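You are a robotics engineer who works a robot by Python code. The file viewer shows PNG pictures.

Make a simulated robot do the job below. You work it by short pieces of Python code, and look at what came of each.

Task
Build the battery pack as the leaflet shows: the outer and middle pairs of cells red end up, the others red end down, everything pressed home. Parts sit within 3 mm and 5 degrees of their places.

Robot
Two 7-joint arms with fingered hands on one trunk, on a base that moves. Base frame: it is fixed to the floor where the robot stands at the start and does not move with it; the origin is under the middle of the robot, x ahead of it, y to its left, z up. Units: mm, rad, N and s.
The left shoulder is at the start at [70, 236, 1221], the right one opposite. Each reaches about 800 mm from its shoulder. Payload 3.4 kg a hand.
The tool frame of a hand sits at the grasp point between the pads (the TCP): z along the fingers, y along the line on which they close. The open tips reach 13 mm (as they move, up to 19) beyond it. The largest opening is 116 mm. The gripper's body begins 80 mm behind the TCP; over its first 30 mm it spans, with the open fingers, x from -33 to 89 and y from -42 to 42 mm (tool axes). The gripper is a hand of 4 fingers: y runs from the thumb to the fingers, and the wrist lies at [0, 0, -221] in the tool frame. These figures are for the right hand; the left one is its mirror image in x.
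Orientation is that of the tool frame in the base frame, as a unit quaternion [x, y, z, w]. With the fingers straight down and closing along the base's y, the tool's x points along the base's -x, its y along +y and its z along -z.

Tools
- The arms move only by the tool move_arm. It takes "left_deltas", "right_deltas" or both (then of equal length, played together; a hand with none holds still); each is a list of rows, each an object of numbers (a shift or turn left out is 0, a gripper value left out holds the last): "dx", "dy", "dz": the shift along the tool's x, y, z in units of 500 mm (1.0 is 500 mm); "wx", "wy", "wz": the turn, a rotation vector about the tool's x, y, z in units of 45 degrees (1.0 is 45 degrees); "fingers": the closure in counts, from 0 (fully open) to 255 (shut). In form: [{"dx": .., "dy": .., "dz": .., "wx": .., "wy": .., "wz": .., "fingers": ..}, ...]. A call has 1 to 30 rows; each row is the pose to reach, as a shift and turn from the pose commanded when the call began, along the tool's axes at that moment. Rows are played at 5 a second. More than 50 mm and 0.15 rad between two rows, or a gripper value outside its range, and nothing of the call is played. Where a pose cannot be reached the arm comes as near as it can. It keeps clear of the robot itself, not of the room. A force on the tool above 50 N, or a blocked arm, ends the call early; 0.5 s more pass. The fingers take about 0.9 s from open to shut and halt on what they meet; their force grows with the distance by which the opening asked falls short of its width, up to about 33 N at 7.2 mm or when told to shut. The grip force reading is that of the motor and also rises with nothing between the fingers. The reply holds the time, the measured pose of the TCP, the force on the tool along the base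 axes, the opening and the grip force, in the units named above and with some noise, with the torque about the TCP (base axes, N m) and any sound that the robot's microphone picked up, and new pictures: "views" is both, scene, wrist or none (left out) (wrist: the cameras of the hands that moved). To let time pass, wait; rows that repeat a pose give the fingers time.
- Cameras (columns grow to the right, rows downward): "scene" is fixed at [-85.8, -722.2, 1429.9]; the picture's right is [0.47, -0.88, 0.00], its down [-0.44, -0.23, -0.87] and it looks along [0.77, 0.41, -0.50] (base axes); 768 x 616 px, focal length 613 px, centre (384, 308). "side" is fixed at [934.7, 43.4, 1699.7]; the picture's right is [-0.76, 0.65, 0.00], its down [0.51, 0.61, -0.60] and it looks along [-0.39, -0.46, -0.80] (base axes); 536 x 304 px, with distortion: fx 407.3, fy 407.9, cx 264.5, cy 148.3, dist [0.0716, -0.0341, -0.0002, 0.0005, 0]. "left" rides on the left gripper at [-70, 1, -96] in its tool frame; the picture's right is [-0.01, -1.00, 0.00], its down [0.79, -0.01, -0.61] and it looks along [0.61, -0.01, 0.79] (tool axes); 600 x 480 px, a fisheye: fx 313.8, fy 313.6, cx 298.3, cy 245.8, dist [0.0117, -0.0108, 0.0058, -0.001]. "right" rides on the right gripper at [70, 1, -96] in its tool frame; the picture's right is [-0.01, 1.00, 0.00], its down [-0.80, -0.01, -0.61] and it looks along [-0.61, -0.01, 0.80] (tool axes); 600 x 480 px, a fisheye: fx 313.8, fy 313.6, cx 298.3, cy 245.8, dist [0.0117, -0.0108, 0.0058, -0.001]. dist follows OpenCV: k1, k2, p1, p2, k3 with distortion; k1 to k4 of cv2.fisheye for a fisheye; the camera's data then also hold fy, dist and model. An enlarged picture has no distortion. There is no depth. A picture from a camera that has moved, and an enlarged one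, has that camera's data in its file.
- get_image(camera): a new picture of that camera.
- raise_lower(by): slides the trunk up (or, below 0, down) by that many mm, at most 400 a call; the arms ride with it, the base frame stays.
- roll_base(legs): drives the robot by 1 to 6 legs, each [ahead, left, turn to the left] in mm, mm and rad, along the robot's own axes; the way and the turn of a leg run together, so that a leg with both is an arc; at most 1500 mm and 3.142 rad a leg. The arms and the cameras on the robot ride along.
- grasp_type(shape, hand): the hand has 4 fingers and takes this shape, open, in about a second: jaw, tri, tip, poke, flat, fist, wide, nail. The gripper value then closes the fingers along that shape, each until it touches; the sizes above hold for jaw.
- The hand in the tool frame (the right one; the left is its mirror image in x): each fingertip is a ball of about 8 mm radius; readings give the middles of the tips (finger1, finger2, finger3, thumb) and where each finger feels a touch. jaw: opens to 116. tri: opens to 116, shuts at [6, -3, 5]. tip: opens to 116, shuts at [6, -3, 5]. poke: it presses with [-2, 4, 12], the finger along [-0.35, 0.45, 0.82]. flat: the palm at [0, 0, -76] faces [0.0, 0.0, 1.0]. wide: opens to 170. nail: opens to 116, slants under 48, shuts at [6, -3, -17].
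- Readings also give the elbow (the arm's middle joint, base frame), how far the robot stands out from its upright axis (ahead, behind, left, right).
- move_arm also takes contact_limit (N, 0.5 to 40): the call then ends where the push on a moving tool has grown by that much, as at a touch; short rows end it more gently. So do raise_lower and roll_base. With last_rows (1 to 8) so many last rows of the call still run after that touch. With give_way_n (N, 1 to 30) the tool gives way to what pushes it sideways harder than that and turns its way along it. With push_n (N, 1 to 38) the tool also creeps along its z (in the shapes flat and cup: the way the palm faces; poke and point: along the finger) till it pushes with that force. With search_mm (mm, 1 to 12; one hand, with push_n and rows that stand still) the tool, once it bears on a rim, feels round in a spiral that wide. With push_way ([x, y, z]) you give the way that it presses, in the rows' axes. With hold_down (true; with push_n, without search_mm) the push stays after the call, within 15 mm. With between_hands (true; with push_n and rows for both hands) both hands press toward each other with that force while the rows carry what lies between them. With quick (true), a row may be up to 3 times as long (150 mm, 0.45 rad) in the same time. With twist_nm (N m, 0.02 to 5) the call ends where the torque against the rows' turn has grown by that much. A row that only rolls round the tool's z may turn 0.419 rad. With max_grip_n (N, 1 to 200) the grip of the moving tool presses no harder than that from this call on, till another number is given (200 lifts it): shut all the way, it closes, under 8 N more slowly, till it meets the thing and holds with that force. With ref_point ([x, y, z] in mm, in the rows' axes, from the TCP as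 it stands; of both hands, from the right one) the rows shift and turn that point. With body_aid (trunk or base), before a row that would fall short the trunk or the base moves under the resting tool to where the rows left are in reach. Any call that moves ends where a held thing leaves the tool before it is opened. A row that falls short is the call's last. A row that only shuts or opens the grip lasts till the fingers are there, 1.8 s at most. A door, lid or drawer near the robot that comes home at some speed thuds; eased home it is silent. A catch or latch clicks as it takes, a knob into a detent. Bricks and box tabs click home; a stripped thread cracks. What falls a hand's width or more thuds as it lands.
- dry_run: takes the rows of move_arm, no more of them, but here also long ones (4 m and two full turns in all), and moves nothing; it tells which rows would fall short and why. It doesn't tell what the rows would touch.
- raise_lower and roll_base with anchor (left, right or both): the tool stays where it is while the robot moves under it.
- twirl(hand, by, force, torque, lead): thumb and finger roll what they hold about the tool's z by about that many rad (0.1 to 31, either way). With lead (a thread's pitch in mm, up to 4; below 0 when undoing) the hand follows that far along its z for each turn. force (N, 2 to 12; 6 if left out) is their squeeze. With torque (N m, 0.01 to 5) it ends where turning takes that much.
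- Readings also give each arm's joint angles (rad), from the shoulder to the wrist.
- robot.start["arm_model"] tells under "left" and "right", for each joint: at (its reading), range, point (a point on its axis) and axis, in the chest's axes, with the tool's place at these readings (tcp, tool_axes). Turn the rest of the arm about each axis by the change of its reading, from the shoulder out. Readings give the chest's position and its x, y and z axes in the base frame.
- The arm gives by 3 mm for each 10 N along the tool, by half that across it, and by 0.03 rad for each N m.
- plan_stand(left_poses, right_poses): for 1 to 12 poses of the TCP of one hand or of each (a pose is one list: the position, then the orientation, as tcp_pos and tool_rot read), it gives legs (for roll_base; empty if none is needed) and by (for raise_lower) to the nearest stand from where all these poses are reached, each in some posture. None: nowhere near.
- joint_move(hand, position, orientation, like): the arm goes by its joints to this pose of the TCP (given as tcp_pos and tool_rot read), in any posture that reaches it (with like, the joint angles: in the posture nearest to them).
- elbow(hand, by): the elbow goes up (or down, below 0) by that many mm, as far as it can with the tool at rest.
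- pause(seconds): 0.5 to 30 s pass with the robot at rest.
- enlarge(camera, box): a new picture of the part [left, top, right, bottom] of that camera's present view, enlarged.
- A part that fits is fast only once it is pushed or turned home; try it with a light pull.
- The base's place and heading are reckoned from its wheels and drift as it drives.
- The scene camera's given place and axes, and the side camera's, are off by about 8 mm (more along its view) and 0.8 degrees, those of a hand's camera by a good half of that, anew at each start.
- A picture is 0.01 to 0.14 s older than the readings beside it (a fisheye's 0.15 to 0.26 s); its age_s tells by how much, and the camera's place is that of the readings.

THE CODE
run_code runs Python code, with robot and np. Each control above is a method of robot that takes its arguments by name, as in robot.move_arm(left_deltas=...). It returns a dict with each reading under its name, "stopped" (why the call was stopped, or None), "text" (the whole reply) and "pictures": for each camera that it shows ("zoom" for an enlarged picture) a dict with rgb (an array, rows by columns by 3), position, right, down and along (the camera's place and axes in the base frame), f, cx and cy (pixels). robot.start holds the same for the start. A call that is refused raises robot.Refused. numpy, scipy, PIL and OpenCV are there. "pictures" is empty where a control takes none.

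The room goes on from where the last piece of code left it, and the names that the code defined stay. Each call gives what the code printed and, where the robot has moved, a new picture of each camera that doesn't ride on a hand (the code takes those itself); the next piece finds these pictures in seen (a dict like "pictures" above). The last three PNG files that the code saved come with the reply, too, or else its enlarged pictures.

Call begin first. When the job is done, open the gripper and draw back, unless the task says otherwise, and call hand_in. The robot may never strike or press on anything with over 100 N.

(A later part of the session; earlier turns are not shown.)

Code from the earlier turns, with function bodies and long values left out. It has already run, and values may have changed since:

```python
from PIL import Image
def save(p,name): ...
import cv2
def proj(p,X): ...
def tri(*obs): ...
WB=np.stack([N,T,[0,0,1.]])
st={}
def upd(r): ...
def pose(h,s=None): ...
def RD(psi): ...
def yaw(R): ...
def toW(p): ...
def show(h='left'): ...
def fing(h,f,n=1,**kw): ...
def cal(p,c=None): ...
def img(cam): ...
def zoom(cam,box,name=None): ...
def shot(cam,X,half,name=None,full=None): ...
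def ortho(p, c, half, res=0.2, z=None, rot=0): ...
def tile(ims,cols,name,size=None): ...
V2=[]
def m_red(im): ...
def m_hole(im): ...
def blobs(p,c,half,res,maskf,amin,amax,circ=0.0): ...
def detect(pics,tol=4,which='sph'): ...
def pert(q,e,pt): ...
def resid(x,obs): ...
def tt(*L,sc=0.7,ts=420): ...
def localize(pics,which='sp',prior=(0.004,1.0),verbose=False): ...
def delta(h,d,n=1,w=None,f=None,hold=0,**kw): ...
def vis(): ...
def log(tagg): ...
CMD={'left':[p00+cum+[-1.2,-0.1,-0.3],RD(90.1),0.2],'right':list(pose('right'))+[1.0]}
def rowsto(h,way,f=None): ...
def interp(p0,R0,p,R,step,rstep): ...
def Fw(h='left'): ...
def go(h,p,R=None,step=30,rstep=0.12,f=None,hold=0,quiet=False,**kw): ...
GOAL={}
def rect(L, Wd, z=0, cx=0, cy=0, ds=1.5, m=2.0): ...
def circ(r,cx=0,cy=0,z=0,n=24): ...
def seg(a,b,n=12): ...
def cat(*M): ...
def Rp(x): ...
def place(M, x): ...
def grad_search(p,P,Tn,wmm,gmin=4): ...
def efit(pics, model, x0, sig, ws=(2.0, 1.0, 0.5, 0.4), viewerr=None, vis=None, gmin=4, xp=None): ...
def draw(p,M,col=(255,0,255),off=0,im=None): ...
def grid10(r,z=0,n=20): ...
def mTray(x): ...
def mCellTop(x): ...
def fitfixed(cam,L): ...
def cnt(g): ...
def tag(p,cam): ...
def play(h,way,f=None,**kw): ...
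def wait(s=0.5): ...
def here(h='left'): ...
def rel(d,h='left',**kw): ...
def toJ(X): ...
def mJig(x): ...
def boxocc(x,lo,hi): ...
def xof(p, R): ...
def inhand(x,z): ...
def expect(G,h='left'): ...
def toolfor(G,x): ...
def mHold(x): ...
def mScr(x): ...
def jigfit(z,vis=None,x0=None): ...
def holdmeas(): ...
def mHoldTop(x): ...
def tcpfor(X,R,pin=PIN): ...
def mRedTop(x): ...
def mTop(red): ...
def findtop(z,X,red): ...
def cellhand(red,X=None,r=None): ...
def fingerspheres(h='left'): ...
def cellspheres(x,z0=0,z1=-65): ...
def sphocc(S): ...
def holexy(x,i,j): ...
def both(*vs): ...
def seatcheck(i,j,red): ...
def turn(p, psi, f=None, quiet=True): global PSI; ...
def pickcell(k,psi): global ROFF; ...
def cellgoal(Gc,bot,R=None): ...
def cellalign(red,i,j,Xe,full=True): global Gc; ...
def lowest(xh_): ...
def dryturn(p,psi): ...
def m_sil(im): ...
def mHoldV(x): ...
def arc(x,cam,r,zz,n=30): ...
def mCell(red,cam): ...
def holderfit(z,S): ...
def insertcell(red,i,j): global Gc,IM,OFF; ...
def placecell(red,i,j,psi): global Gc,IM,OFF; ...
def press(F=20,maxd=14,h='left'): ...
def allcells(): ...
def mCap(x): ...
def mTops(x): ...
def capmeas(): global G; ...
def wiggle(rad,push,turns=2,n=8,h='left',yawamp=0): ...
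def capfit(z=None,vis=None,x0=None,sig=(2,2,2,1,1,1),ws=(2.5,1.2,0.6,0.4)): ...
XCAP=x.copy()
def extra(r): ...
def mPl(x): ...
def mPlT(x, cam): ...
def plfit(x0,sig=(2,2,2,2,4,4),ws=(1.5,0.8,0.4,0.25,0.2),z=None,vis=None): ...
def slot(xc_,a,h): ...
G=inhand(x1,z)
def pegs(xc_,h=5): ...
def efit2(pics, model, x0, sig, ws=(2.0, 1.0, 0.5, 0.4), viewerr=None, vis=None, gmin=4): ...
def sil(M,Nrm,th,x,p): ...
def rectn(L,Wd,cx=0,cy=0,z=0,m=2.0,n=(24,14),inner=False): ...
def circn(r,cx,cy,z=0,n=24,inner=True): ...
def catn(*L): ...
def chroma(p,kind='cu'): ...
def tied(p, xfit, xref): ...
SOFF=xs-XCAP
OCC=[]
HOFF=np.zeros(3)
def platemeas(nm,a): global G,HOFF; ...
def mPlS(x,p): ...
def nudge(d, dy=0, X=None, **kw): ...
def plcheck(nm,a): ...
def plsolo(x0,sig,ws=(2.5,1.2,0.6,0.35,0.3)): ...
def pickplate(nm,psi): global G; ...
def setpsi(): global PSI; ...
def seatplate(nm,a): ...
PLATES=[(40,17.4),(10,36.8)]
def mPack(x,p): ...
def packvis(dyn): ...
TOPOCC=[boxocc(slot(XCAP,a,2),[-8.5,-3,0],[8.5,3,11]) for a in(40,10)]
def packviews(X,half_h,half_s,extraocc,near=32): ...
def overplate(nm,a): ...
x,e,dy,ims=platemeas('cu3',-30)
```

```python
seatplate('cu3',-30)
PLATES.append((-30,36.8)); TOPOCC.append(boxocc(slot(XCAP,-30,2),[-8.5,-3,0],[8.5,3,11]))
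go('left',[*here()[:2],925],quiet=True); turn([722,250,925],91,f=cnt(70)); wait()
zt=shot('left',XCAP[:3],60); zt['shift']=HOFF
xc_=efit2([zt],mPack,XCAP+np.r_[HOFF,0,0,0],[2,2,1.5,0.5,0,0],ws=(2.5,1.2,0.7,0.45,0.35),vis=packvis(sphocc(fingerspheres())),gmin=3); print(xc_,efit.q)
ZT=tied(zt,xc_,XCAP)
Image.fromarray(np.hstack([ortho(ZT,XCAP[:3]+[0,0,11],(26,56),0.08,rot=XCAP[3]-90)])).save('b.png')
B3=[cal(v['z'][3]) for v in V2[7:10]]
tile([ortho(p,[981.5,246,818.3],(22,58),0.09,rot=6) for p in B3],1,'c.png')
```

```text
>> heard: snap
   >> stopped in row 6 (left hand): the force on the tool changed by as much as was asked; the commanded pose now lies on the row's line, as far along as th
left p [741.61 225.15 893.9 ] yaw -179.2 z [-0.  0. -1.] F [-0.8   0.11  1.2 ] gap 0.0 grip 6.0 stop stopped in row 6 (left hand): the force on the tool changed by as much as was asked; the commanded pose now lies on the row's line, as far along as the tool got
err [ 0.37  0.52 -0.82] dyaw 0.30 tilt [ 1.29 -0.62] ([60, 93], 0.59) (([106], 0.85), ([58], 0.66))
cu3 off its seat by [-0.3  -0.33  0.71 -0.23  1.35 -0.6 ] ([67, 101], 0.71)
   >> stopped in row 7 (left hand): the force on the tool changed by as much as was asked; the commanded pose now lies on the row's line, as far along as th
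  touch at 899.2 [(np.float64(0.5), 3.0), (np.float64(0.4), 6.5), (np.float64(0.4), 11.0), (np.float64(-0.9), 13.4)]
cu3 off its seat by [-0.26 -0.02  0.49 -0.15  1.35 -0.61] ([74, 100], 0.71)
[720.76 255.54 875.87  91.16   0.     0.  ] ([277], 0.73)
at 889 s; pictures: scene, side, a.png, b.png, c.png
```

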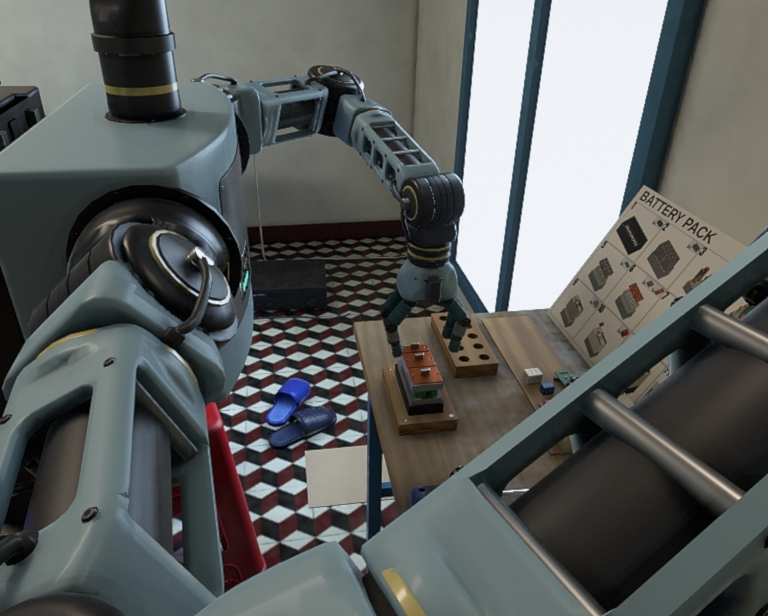

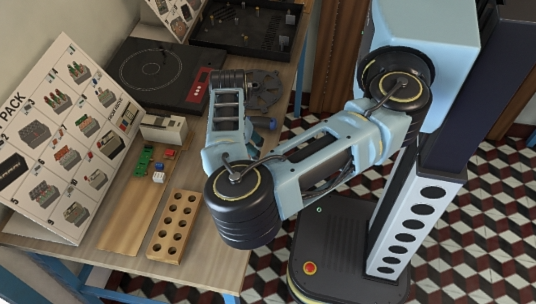

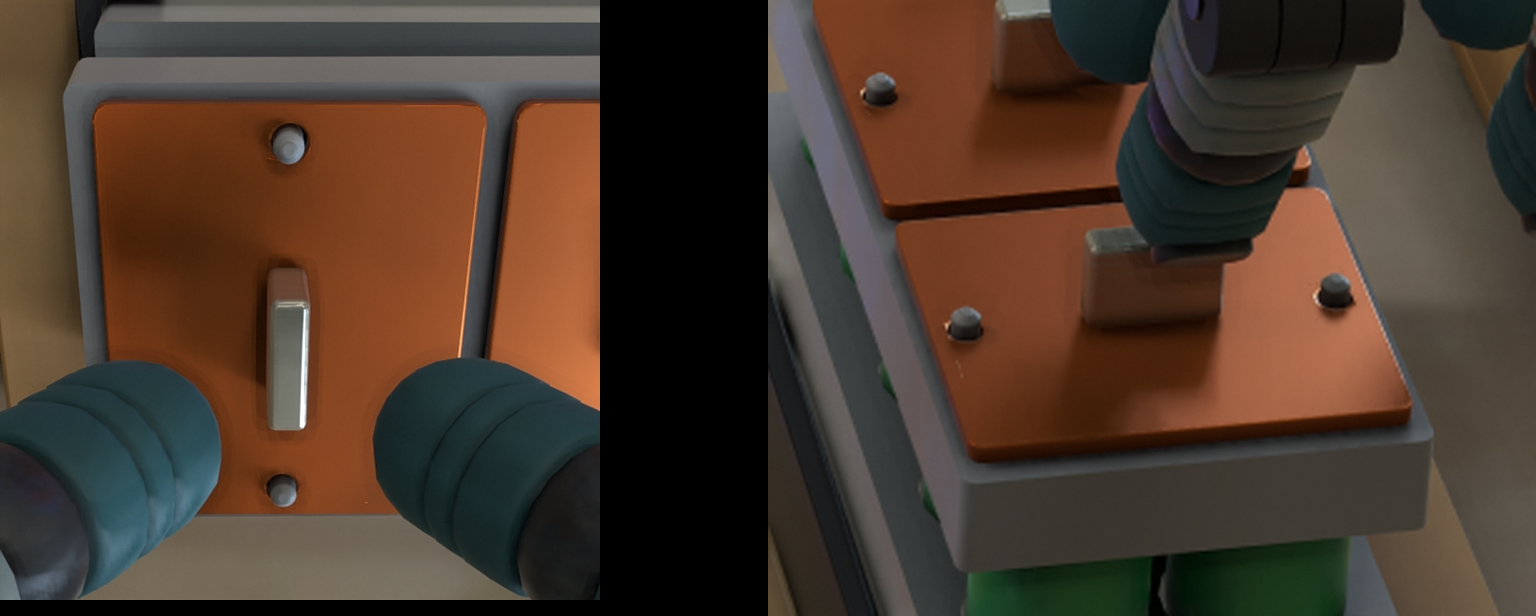

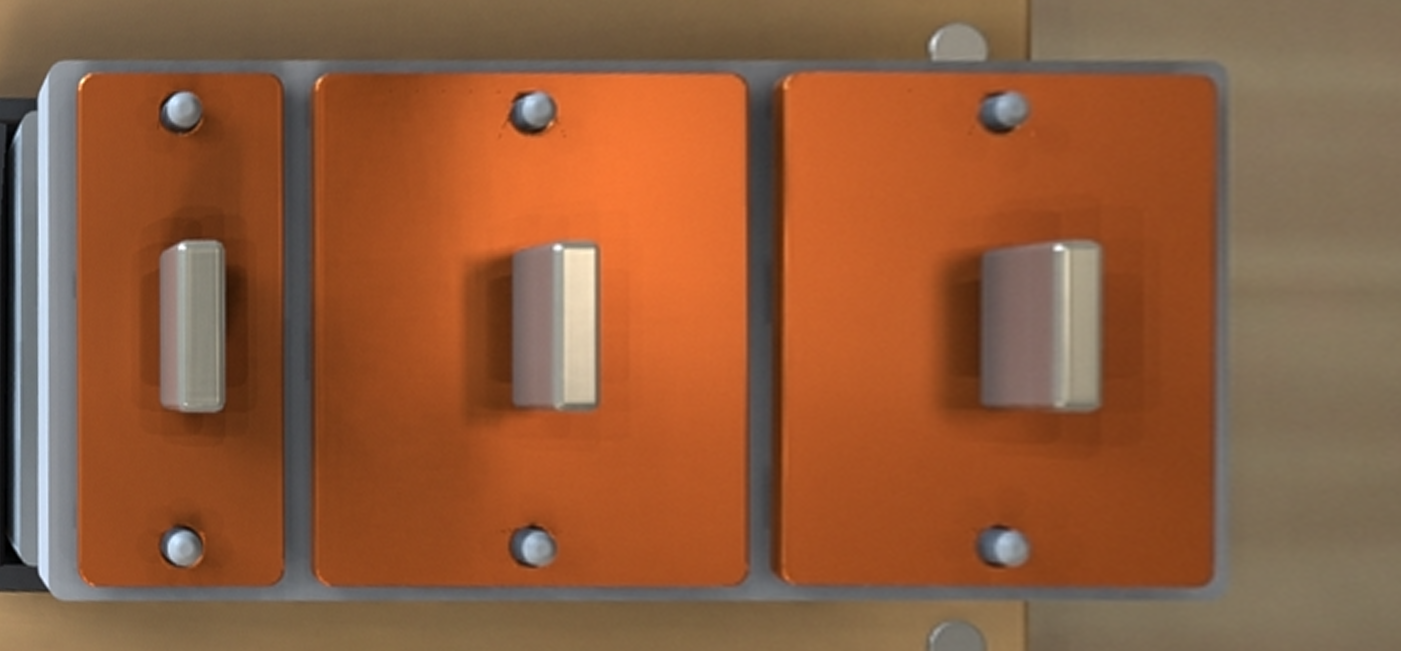

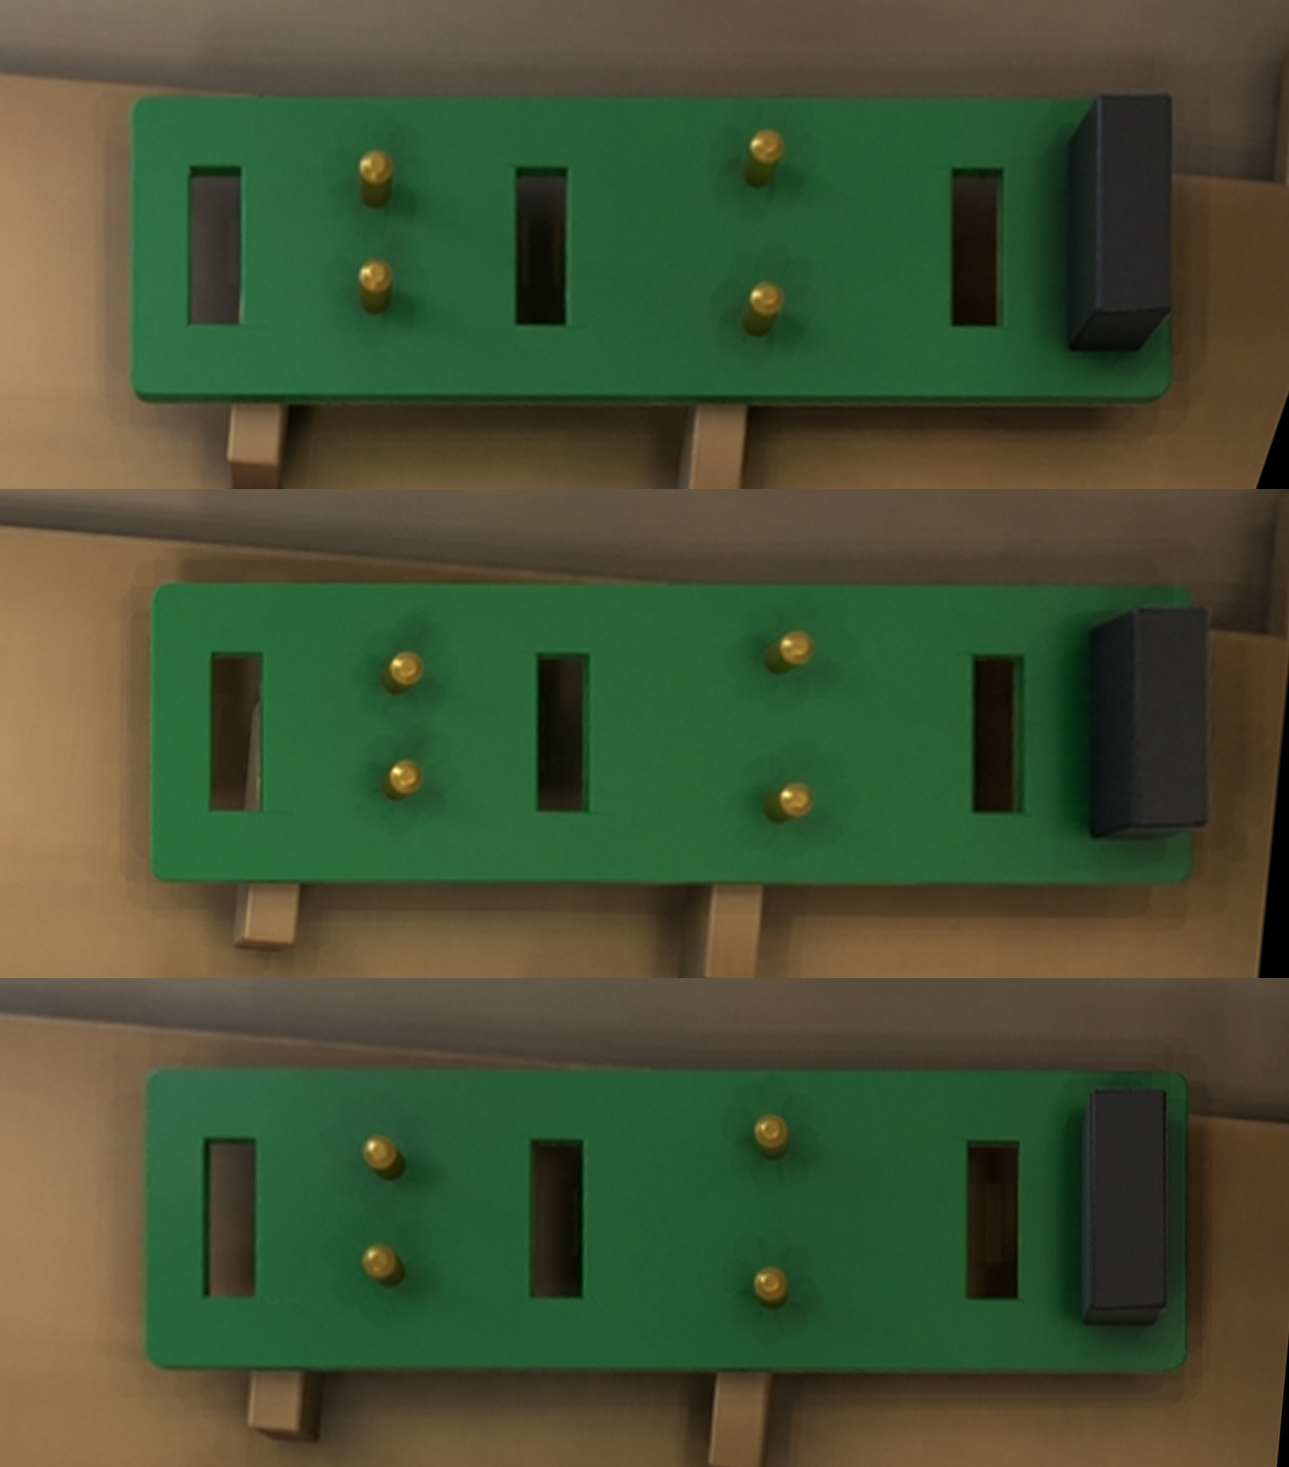

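```python
import inspect
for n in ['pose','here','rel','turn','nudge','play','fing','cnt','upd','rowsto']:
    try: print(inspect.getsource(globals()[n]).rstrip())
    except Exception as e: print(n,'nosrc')
s=img('scene'); save(s,'s.png')
z=shot('scene',[1070,276,900],200,'l.png')
z2=shot('scene',[950,220,820],110,'p.png')
```

```text
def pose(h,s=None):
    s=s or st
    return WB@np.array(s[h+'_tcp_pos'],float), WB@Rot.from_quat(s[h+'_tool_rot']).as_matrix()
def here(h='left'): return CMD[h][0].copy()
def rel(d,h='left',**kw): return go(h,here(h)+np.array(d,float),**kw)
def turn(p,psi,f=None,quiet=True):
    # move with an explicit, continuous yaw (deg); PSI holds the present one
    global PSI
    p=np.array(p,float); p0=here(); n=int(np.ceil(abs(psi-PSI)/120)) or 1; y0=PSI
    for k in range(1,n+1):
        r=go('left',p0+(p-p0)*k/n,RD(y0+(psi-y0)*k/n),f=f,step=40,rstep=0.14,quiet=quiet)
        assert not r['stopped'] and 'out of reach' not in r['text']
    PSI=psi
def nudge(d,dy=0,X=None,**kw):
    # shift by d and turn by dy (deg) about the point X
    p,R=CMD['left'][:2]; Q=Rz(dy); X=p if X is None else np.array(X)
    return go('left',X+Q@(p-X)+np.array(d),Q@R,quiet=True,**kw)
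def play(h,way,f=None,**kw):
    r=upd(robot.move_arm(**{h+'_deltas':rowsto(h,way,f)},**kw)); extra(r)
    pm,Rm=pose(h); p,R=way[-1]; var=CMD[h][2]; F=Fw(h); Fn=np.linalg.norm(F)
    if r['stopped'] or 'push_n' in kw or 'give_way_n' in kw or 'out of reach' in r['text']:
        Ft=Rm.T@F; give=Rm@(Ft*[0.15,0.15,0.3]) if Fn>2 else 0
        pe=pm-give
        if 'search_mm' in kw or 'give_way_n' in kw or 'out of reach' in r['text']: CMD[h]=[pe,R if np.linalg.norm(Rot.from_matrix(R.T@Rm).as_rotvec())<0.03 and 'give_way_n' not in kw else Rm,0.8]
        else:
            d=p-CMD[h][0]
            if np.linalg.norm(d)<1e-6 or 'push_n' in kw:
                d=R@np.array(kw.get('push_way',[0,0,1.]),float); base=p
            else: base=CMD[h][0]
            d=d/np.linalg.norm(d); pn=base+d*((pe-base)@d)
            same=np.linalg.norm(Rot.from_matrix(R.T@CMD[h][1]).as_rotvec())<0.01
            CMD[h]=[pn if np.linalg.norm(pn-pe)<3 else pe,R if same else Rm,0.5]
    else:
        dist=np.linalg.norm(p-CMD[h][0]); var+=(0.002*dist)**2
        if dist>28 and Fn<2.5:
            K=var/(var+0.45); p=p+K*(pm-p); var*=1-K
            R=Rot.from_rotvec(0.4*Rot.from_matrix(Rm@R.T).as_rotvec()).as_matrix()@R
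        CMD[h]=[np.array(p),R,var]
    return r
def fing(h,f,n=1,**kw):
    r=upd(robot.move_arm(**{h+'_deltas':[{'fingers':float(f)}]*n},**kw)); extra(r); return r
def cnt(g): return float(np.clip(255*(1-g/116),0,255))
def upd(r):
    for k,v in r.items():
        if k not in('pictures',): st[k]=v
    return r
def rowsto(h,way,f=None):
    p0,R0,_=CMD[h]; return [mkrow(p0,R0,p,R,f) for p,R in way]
at 889 s; pictures: s.png, l.png, p.png
```

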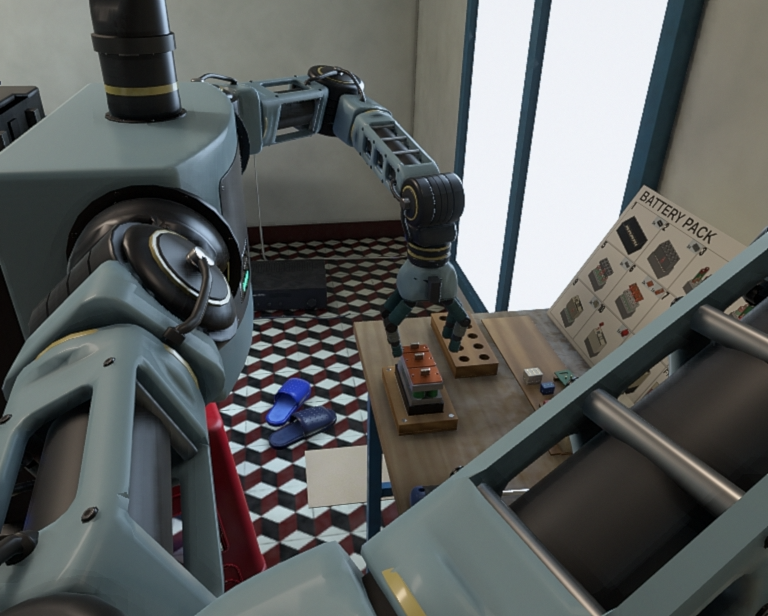

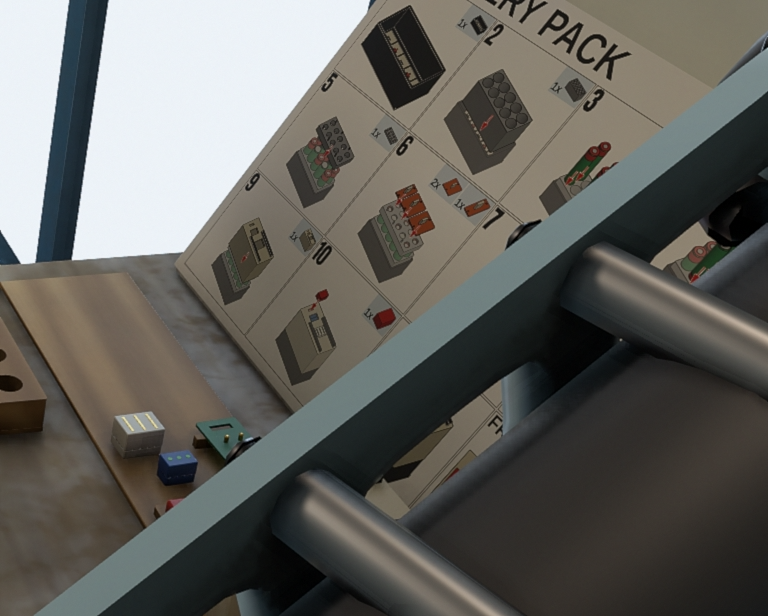

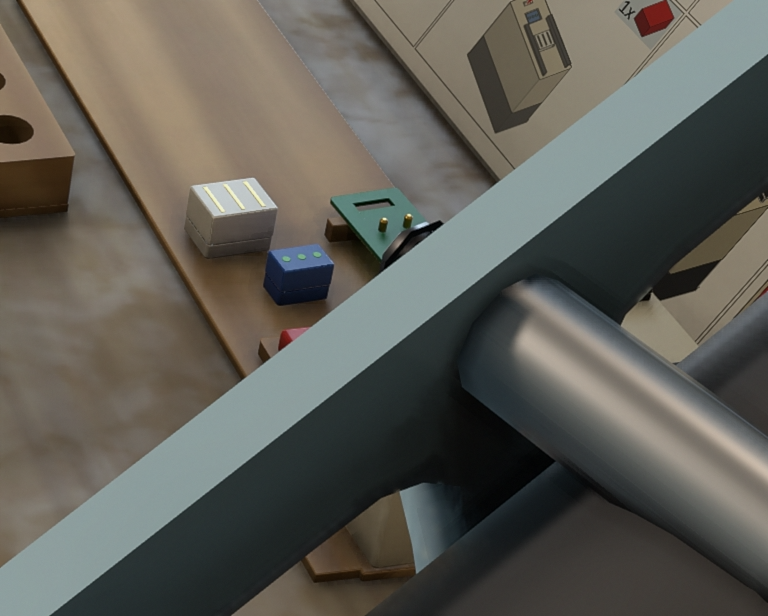

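```python
go('left',[740,255,1040],step=20,quiet=True)
r=upd(robot.raise_lower(by=-80)); print(r['text'])
wait(1.0)
for h in('left','right'):
    p,R=pose(h); CMD[h]=[p,R,0.6]
GOAL['left']=RD(91)
show('left'); show('right')
turn([860,245,960],180); wait(); show()
f=img('left'); save(f,'a.png')
s=img('scene'); save(s,'s.png')
```

```text
clock: 892.7
left_tcp_pos: [653.8, -431.9, 960.5]
left_tool_rot: [-0.327, 0.945, 0.0, 0.001]
left_ft_force: [0.1, 0.6, -0.2]
left_torque: [0.0, -0.03, 0.01]
left_finger_gap: 69.6
left_finger_force: 0.0
left_shape: jaw
left_fingertips: [[-18.8, 43.0, 5.2], [19.2, 42.0, 4.7], [19.4, -43.1, 5.4], [-19.5, -42.9, 4.7]]
left_joint angles: [1.789, 0.963, -1.679, 2.187, -1.429, 1.559, 1.218]
left_elbow: [786.7, -155.2, 1181.3]
right_tcp_pos: [166.5, -803.1, 1058.1]
right_tool_rot: [0.438, 0.899, 0.001, -0.001]
right_ft_force: [0.0, 0.8, 0.1]
right_torque: [-0.03, -0.01, 0.04]
right_finger_gap: 116.1
right_finger_force: 0.2
right_shape: jaw
right_fingertips: [[19.2, 66.1, 5.1], [-18.9, 66.5, 5.1], [-19.2, -65.5, 4.9], [18.2, -65.8, 4.6]]
right_joint angles: [0.768, 1.555, -0.342, 1.881, -1.443, 1.977, 1.916]
right_elbow: [-55.6, -632.3, 1155.7]
trunk travel left (down, up): [-653.0, 287.0]
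robot x, y, heading: [284.1, -238.4, -0.904]
stands out: [448.0, 263.0, 507.0, 569.0]
chest position: [286.2, -239.7, 1147.2]
chest axes: [[0.617, -0.7869, -0.0018], [0.787, 0.617, 0.0007], [0.0006, -0.0019, 1.0]]
stops so far: 1, the hardest at 67 N
left p [740.43 257.02 960.1 ] yaw 90.8 z [-0.  0. -1.] F [ 0.05  0.72 -0.2 ] gap 69.6 grip 0.0 stop None
right p [ 739.34 -355.56 1057.7 ] yaw 0.6 z [-0.  0. -1.] F [ 0.87 -0.67  0.4 ] gap 116.1 grip 0.1 stop None
left p [860.21 243.11 960.3 ] yaw -180.0 z [ 0. -0. -1.] F [ 0.04 -0.28 -0.2 ] gap 69.6 grip 0.1 stop None
at 898 s; pictures: scene, side, a.png, s.png
```

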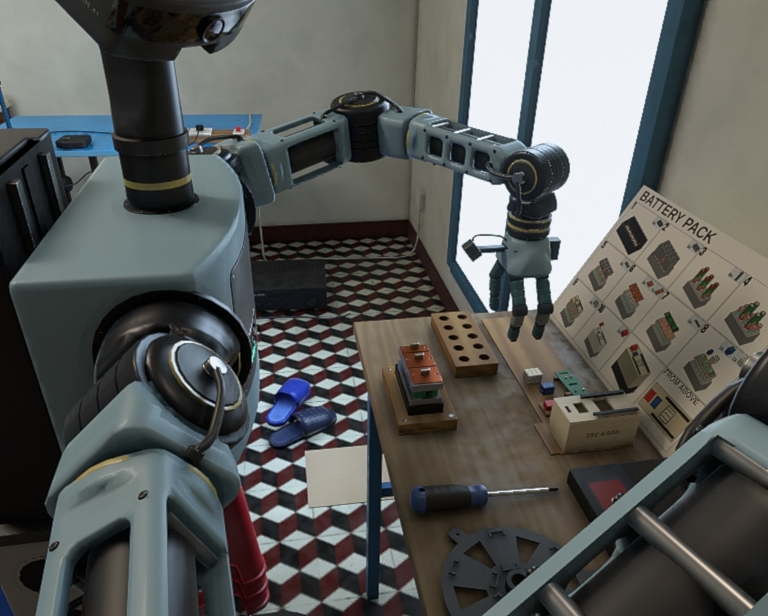

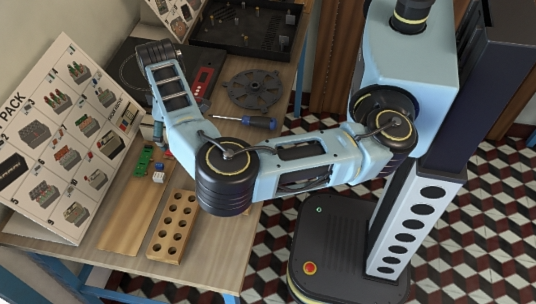

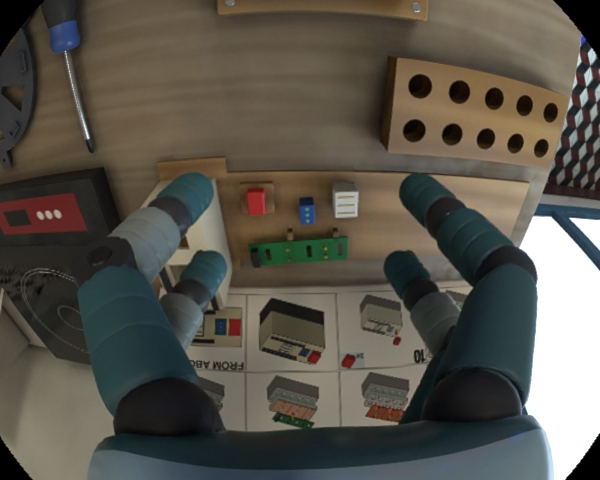

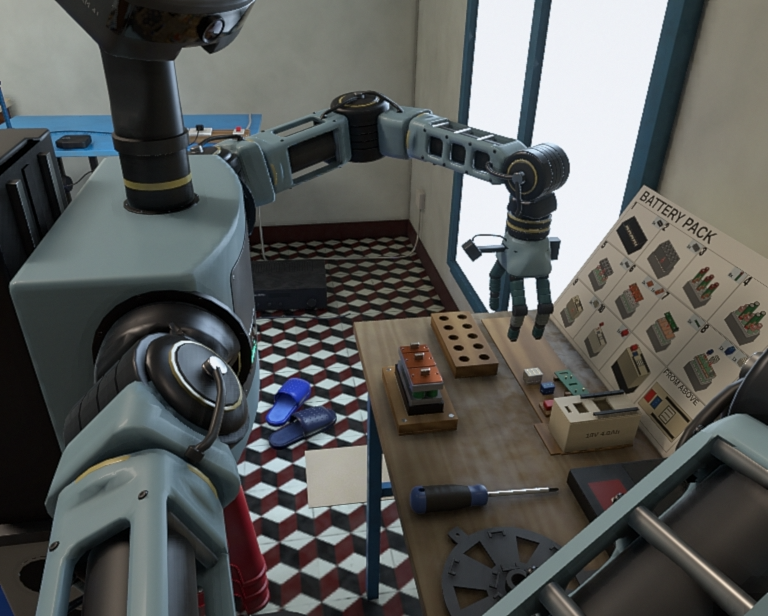

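```python
z=zoom('scene',[620,290,768,450],'l.png')
zs=shot('scene',[960,240,820],70,'p.png')
zh=shot('left',[960,245,820],75,'h.png')
```

```text
at 898 s; pictures: l.png, p.png, h.png
```

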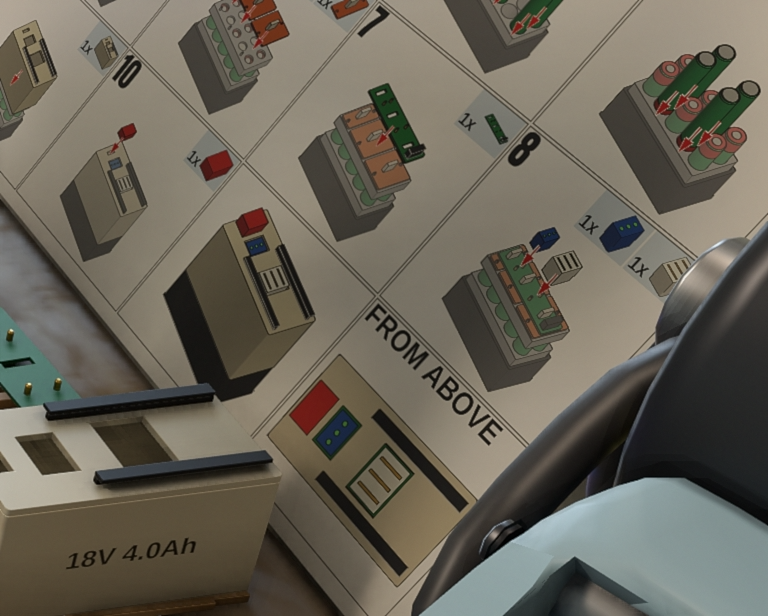

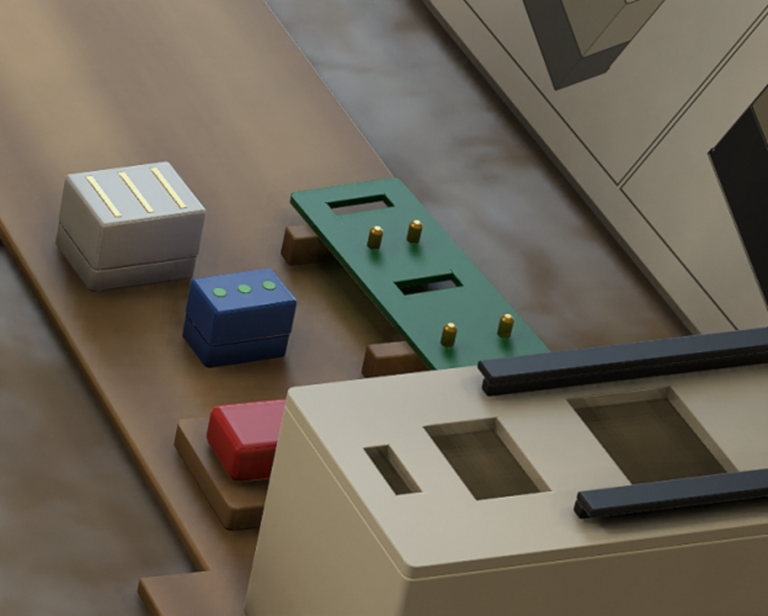

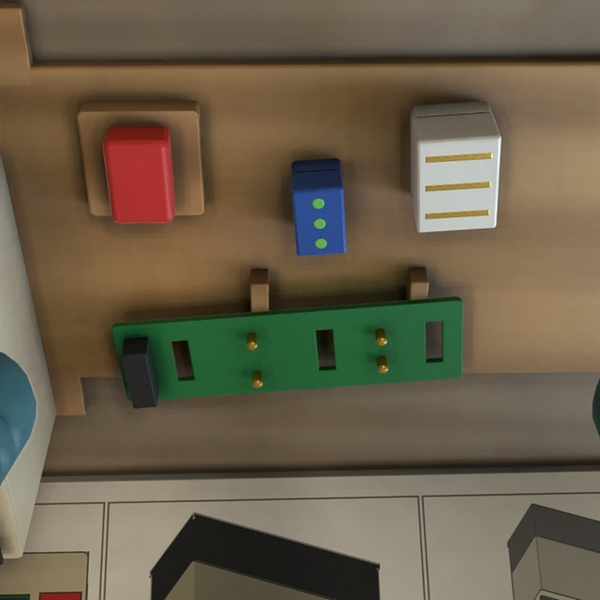

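```python
PV=[zs,zh]
# leaflet plane: triangulate line crossings seen by hand and scene cameras
fh=img('left'); zl=shot('left',[1045,230,850],75,'h.png',full=fh); zl2=shot('scene',[1045,230,850],80,'l.png')
print(zs['position'],img('side')['position'])
turn([880,245,900],105,f=cnt(28)); wait(); show(); print(st['left_fingertips'])
zf=shot('scene',here()+[0,0,25],60); S=fingerspheres()
im=zf['rgb'].copy()
for c,r_ in S:
    u,v=proj(zf,c)[0]; cv2.circle(im,(int(u),int(v)),2,(255,0,255),-1)
Image.fromarray(im).save('f.png')
```

```text
[ 537.12 -490.64 1407.96] [ 549.03  793.52 1668.55]
left p [879.72 246.57 899.9 ] yaw 105.3 z [-0.  0. -1.] F [-0.6   0.21 -0.2 ] gap 28.0 grip 0.1 stop None
[[-19.3, 22.7, 5.1], [19.2, 22.9, 5.4], [18.4, -21.7, 4.9], [-19.2, -22.3, 4.8]]
at 901 s; pictures: scene, side, h.png, l.png, f.png
```

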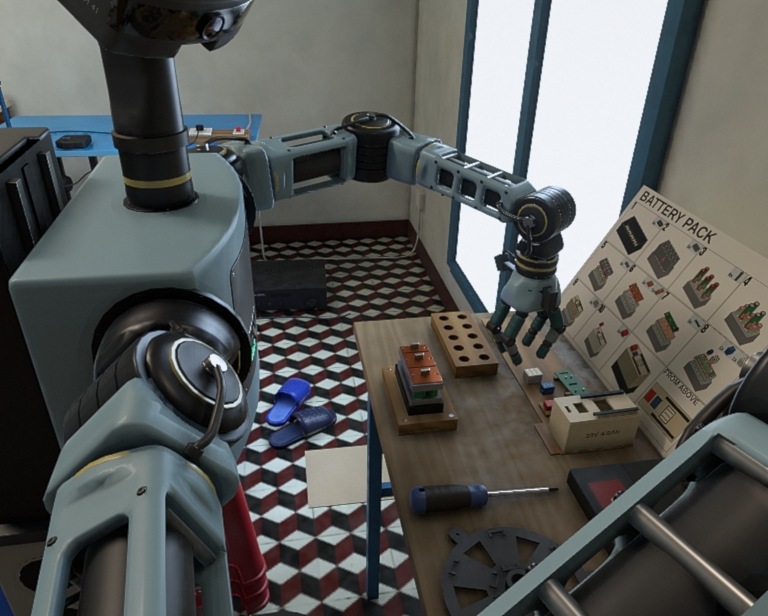

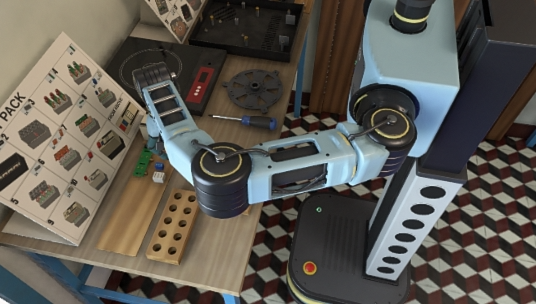

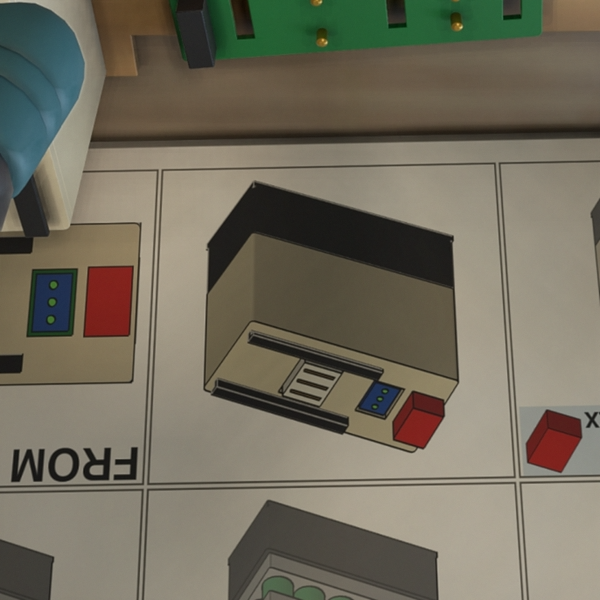

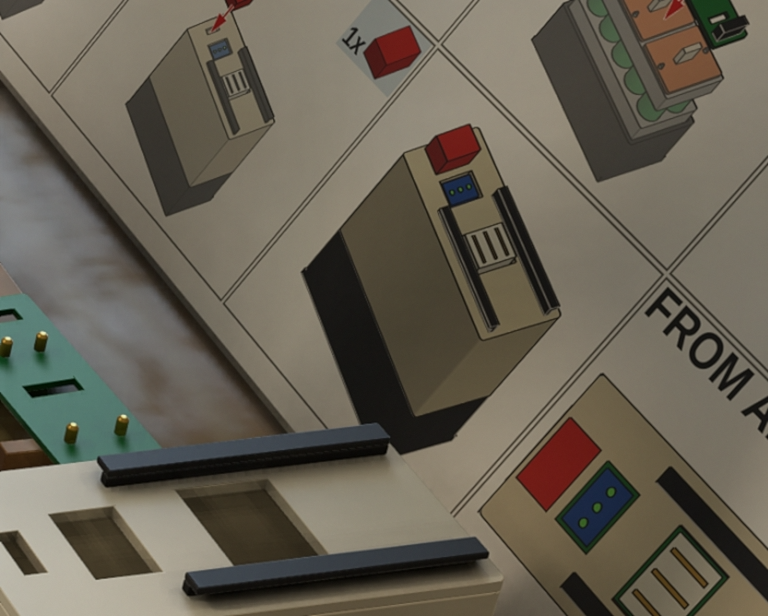

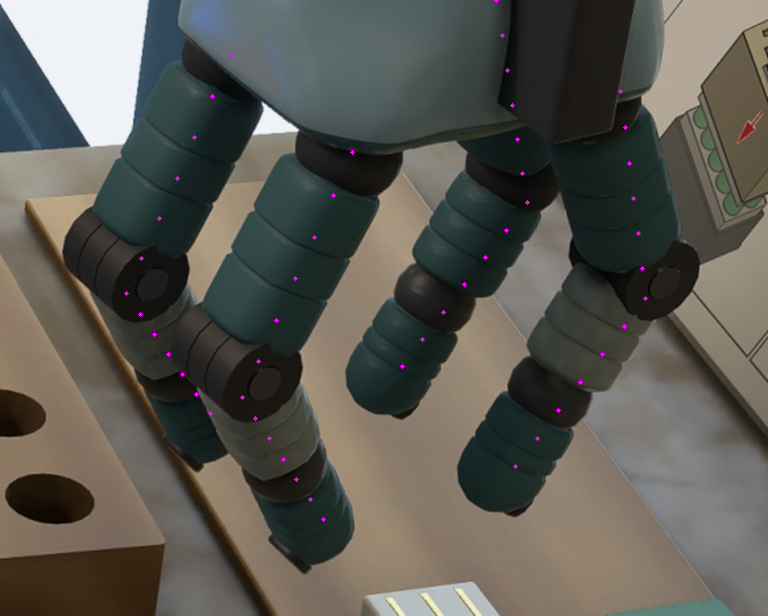

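```python
LP=[]
for a,b in[((498,163),(224,300)),((160,170),(455,513)),((518,481),(438,46)),((146,487),(667,277))]:
    X,e=tri((zl,*a),(zl2,*b)); print(X,e); LP.append(X)
LP=np.array(LP); c=LP.mean(0); nl=np.linalg.svd(LP-c)[2][2]; nl*=-np.sign(nl[0]); print('plane',c,nl); LEAF=(c,nl)
# PCB model: origin at slot 2 top centre, x toward slot 1
def pcbparts(x):
    xp,xm,w,sl,sw=x[6:11]
    return catn(rectn(xp+xm,w,cx=(xp-xm)/2,m=2.5,n=(40,14)),*[rectn(sw,sl,cx=a,m=0.8,n=(3,10),inner=True) for a in(30,0,-40)])
def mPCB(x,p):
    M,Nn=pcbparts(x); return sil(M,Nn,x[11],x,p)
def mPCBtop(x): return place(pcbparts(x)[0],x)
x0=np.array([980.6,254.3,817,96,0,0,37.5,57.5,27,14.3,4.7,1.6])
zh=PV[1]; zs=PV[0]
B3c=[cal(p) for p in (B3 if isinstance(B3,list) else [])] if 0 else None
print(type(B3),len(B3),type(V2[7]),[k for k in V2[7]] if isinstance(V2[7],dict) else len(V2[7]))
tile([draw(zh,mPCBtop(x0)),draw(zs,mPCBtop(x0))],2,'a.png')
```

```text
[1038.01  284.6   814.91] [0.3, 0.3]
[1044.51  187.25  818.3 ] [4.4, 4.4]
[1079.94  285.74  888.24] [0.5, 0.5]
[1084.51  188.02  886.77] [1.0, 1.0]
plane [1061.74  236.4   852.05] [-0.86 -0.04  0.5 ]
<class 'list'> 3 <class 'dict'> ['full', 'z']
at 901 s; pictures: a.png
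```

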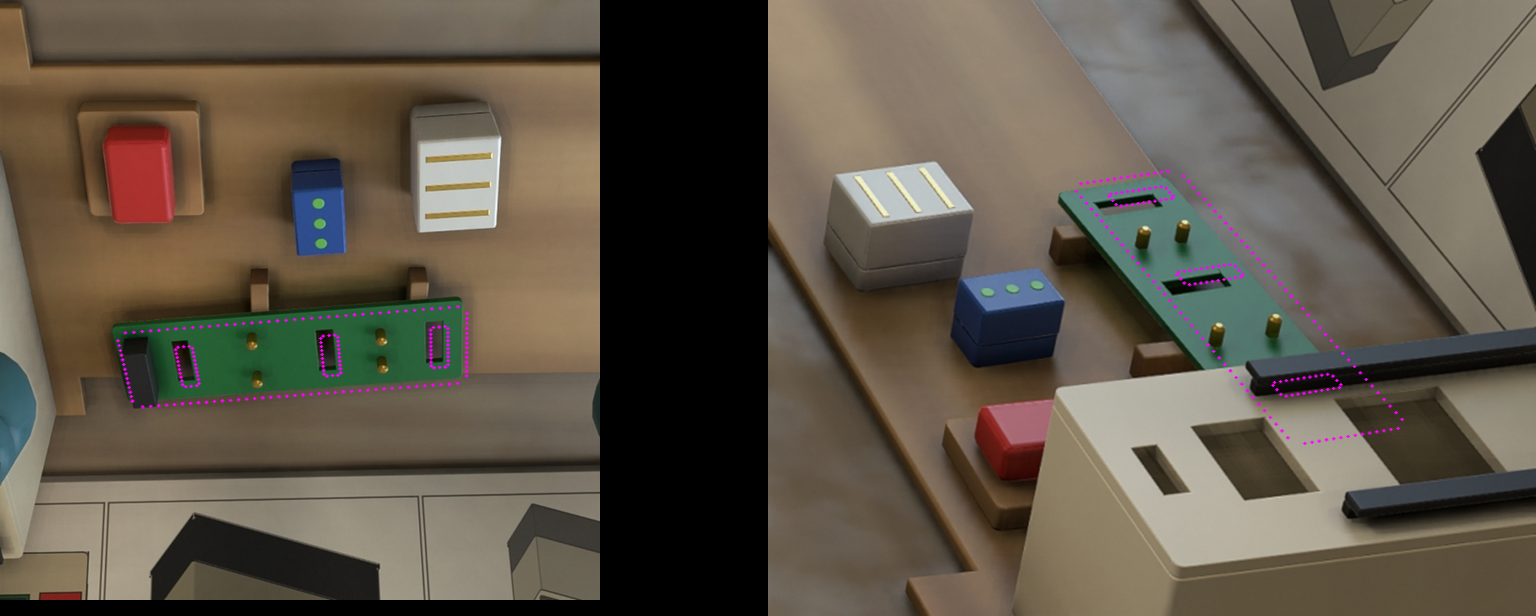

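```python
XP=np.array([978.3,252.7,817,96,0,0,37.5,57.5,27,14.3,4.7,1.6])
VP=[PV[1]]; VIS=[None]
def pcbshot(X,half=58):
    z=shot('left',X,half); z['S']=fingerspheres(); return z
def visS(p,P):
    return sphocc(p['S'])(p,P) if 'S' in p else np.ones(len(P),bool)
turn([935,250,885],140,f=cnt(70)); wait(); VP.append(pcbshot([979,243,817]))
turn([972,225,880],96); wait(); VP.append(pcbshot([979,243,817]))
go('left',[979,241,858],step=10,f=cnt(50)); wait(); VP.append(pcbshot([979,248,817]))
def blk(x): return boxocc(x[:6],[-56,-11,0],[-46,11,8])
x=XP.copy()
x=efit2(VP,mPCB,x,[2,2,2,2,0,0,0,0,0,0,0,0],ws=(2.0,1.2),viewerr=1.0,vis=both(visS,blk(XP)),gmin=3); print(x,efit.q,efit.off)
x=efit2(VP,mPCB,x,[2,2,2,2,1,1,1,1,1,0.5,0.5,0.3],ws=(0.9,0.6,0.4),viewerr=0.7,vis=both(visS,blk(x)),gmin=3); print(x,efit.q,efit.off,efit.sd)
XP=x
tile([draw(p,mPCB(x,p),off=o) for p,o in zip(VP,efit.off)],2,'a.png')
```

```text
left p [978.72 240.24 857.7 ] yaw 96.0 z [ 0.  0. -1.] F [-0.48 -0.14 -0.6 ] gap 49.2 grip 0.1 stop None
[979.97 252.82 814.37  95.56   0.     0.    37.5   57.5   27.    14.3    4.7    1.6 ] ([170, 155, 112, 114], 0.79) [[-0.05 -0.2  -1.09]
 [-1.62 -0.52  0.18]
 [ 0.36  0.35  0.32]
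 [ 0.9   0.34  1.24]]
[979.81 252.63 813.72  95.32  -0.56   0.3   37.6   57.74  26.9   14.62   4.69   1.94] ([172, 67, 108, 107], 0.84) [[-0.29 -0.38 -1.69]
 [-0.56 -0.31  0.35]
 [ 0.15  0.29  0.1 ]
 [ 0.73  0.43  1.33]] [0.36 0.35 0.37 0.06 0.12 0.41 0.05 0.12 0.15 0.2  0.05 0.14]
at 907 s; pictures: scene, side, a.png
```

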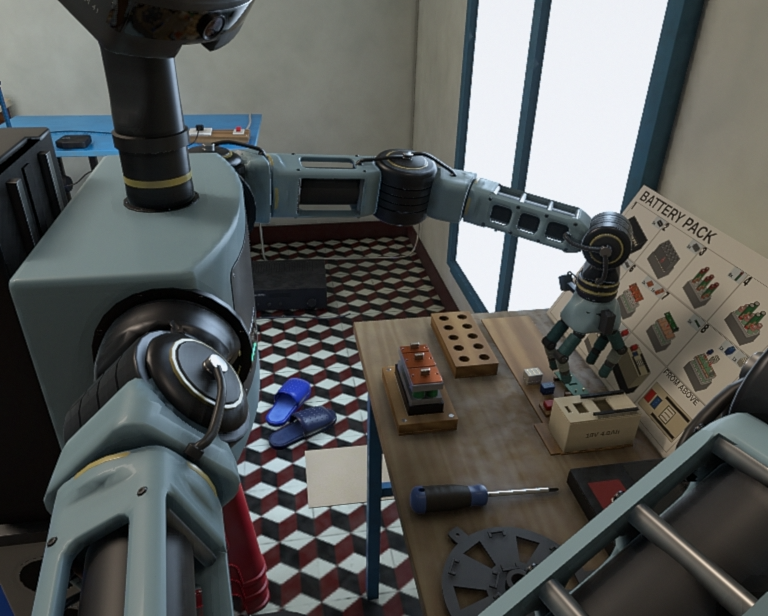

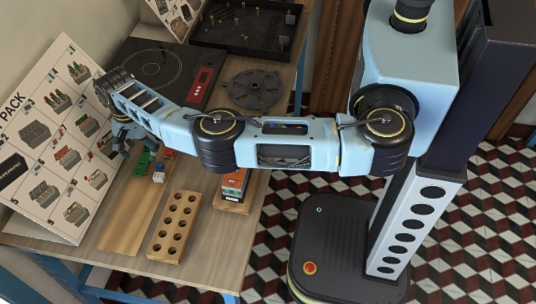

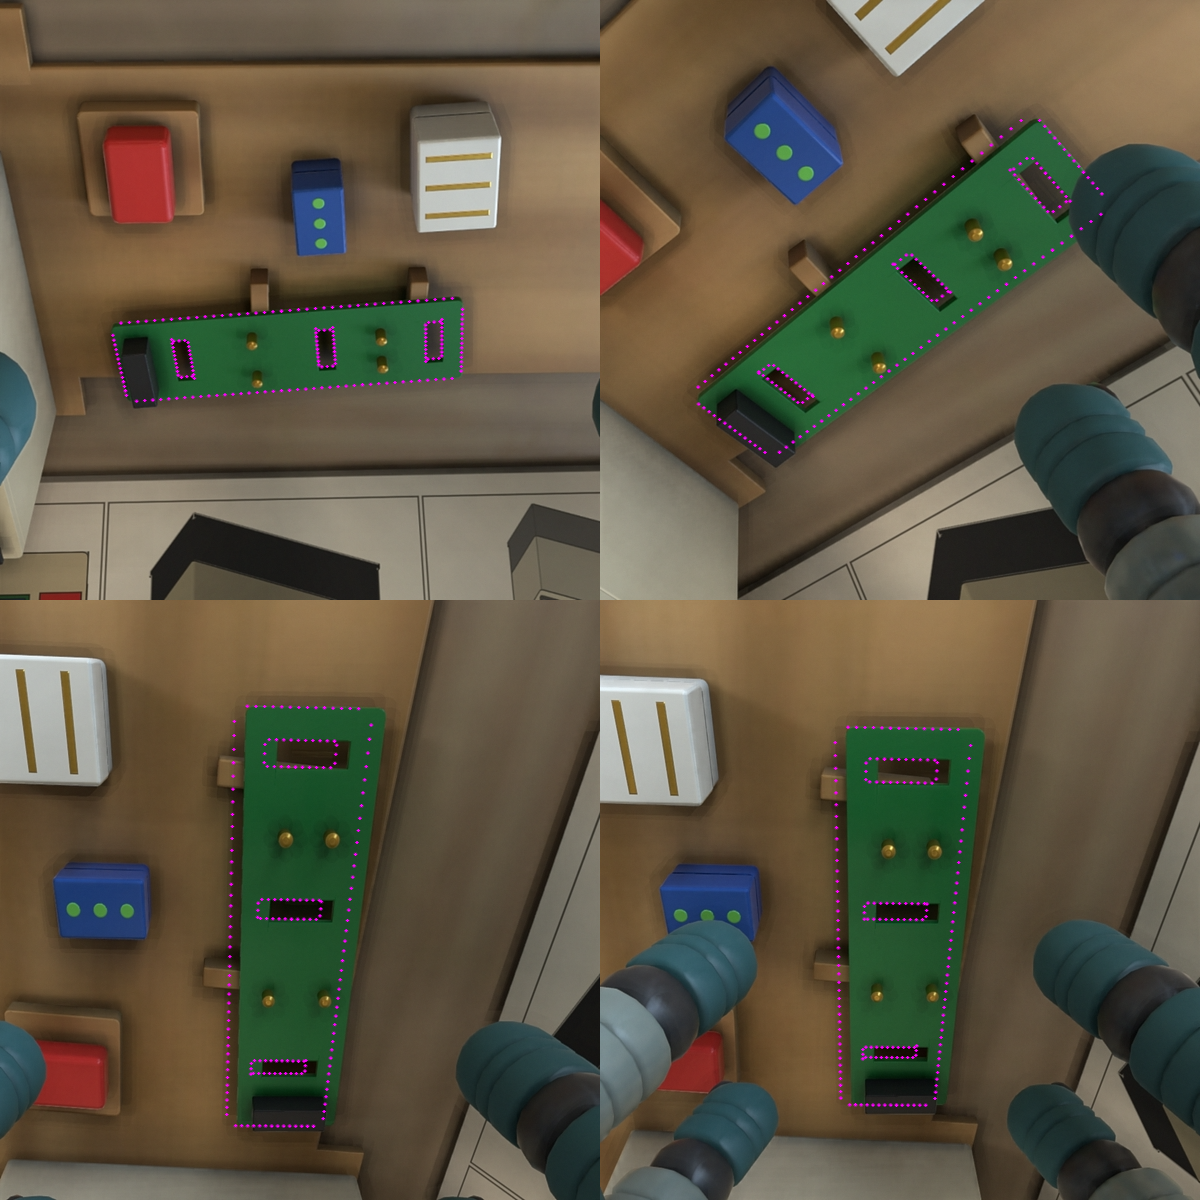

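```python
XP=np.array([982.3,252.6,815.5,95.6,0,0,37.5,57.7,27,14.4,4.7,1.8])
CV=[chroma(p,'green') for p in VP]
res=[]
for j,p in enumerate(CV):
    x0=XP.copy()
    if j==0: x0[0]-=2.5
    x=efit2([p],mPCB,x0,[3,3,0,2,0,0,0,0,0,0,0,0],ws=(3.0,1.5,0.8),vis=both(visS,blk(x0)),gmin=2)
    x=efit2([p],mPCB,x,[3,3,3,2,0,0,0,0,0,0,0,0],ws=(0.8,0.5,0.4),vis=both(visS,blk(x)),gmin=2); print(j,x[:4],efit.q); res.append(x)
x=efit2(CV[1:],mPCB,res[2],[2,2,2,2,1,1,1,1,1,0.5,0.5,0.3],ws=(1.5,0.9,0.6,0.4),viewerr=0.7,vis=both(visS,blk(res[2])),gmin=2); print(x,efit.q,efit.off,efit.sd)
XP=x
tile([draw(p,mPCB(x,p),off=o) for p,o in zip(VP[1:],efit.off)],3,'a.png')
```

```text
0 [979.79 252.98 815.79  95.85] ([172], 0.62)
1 [981.95 253.18 813.66  95.73] ([152], 0.69)
2 [981.96 252.77 816.22  95.75] ([169], 0.64)
3 [981.46 253.02 815.44  95.89] ([170], 0.7)
[981.79 253.03 814.41  95.86   0.17   1.23  37.44  57.39  27.28  14.24   4.14   1.63] ([153, 168, 173], 0.78) [[ 0.21 -0.23  0.15]
 [-0.36  0.18 -0.42]
 [ 0.18  0.03  0.49]] [0.4  0.4  0.44 0.05 0.15 0.42 0.06 0.23 0.06 0.13 0.08 0.16]
at 907 s; pictures: a.png
```

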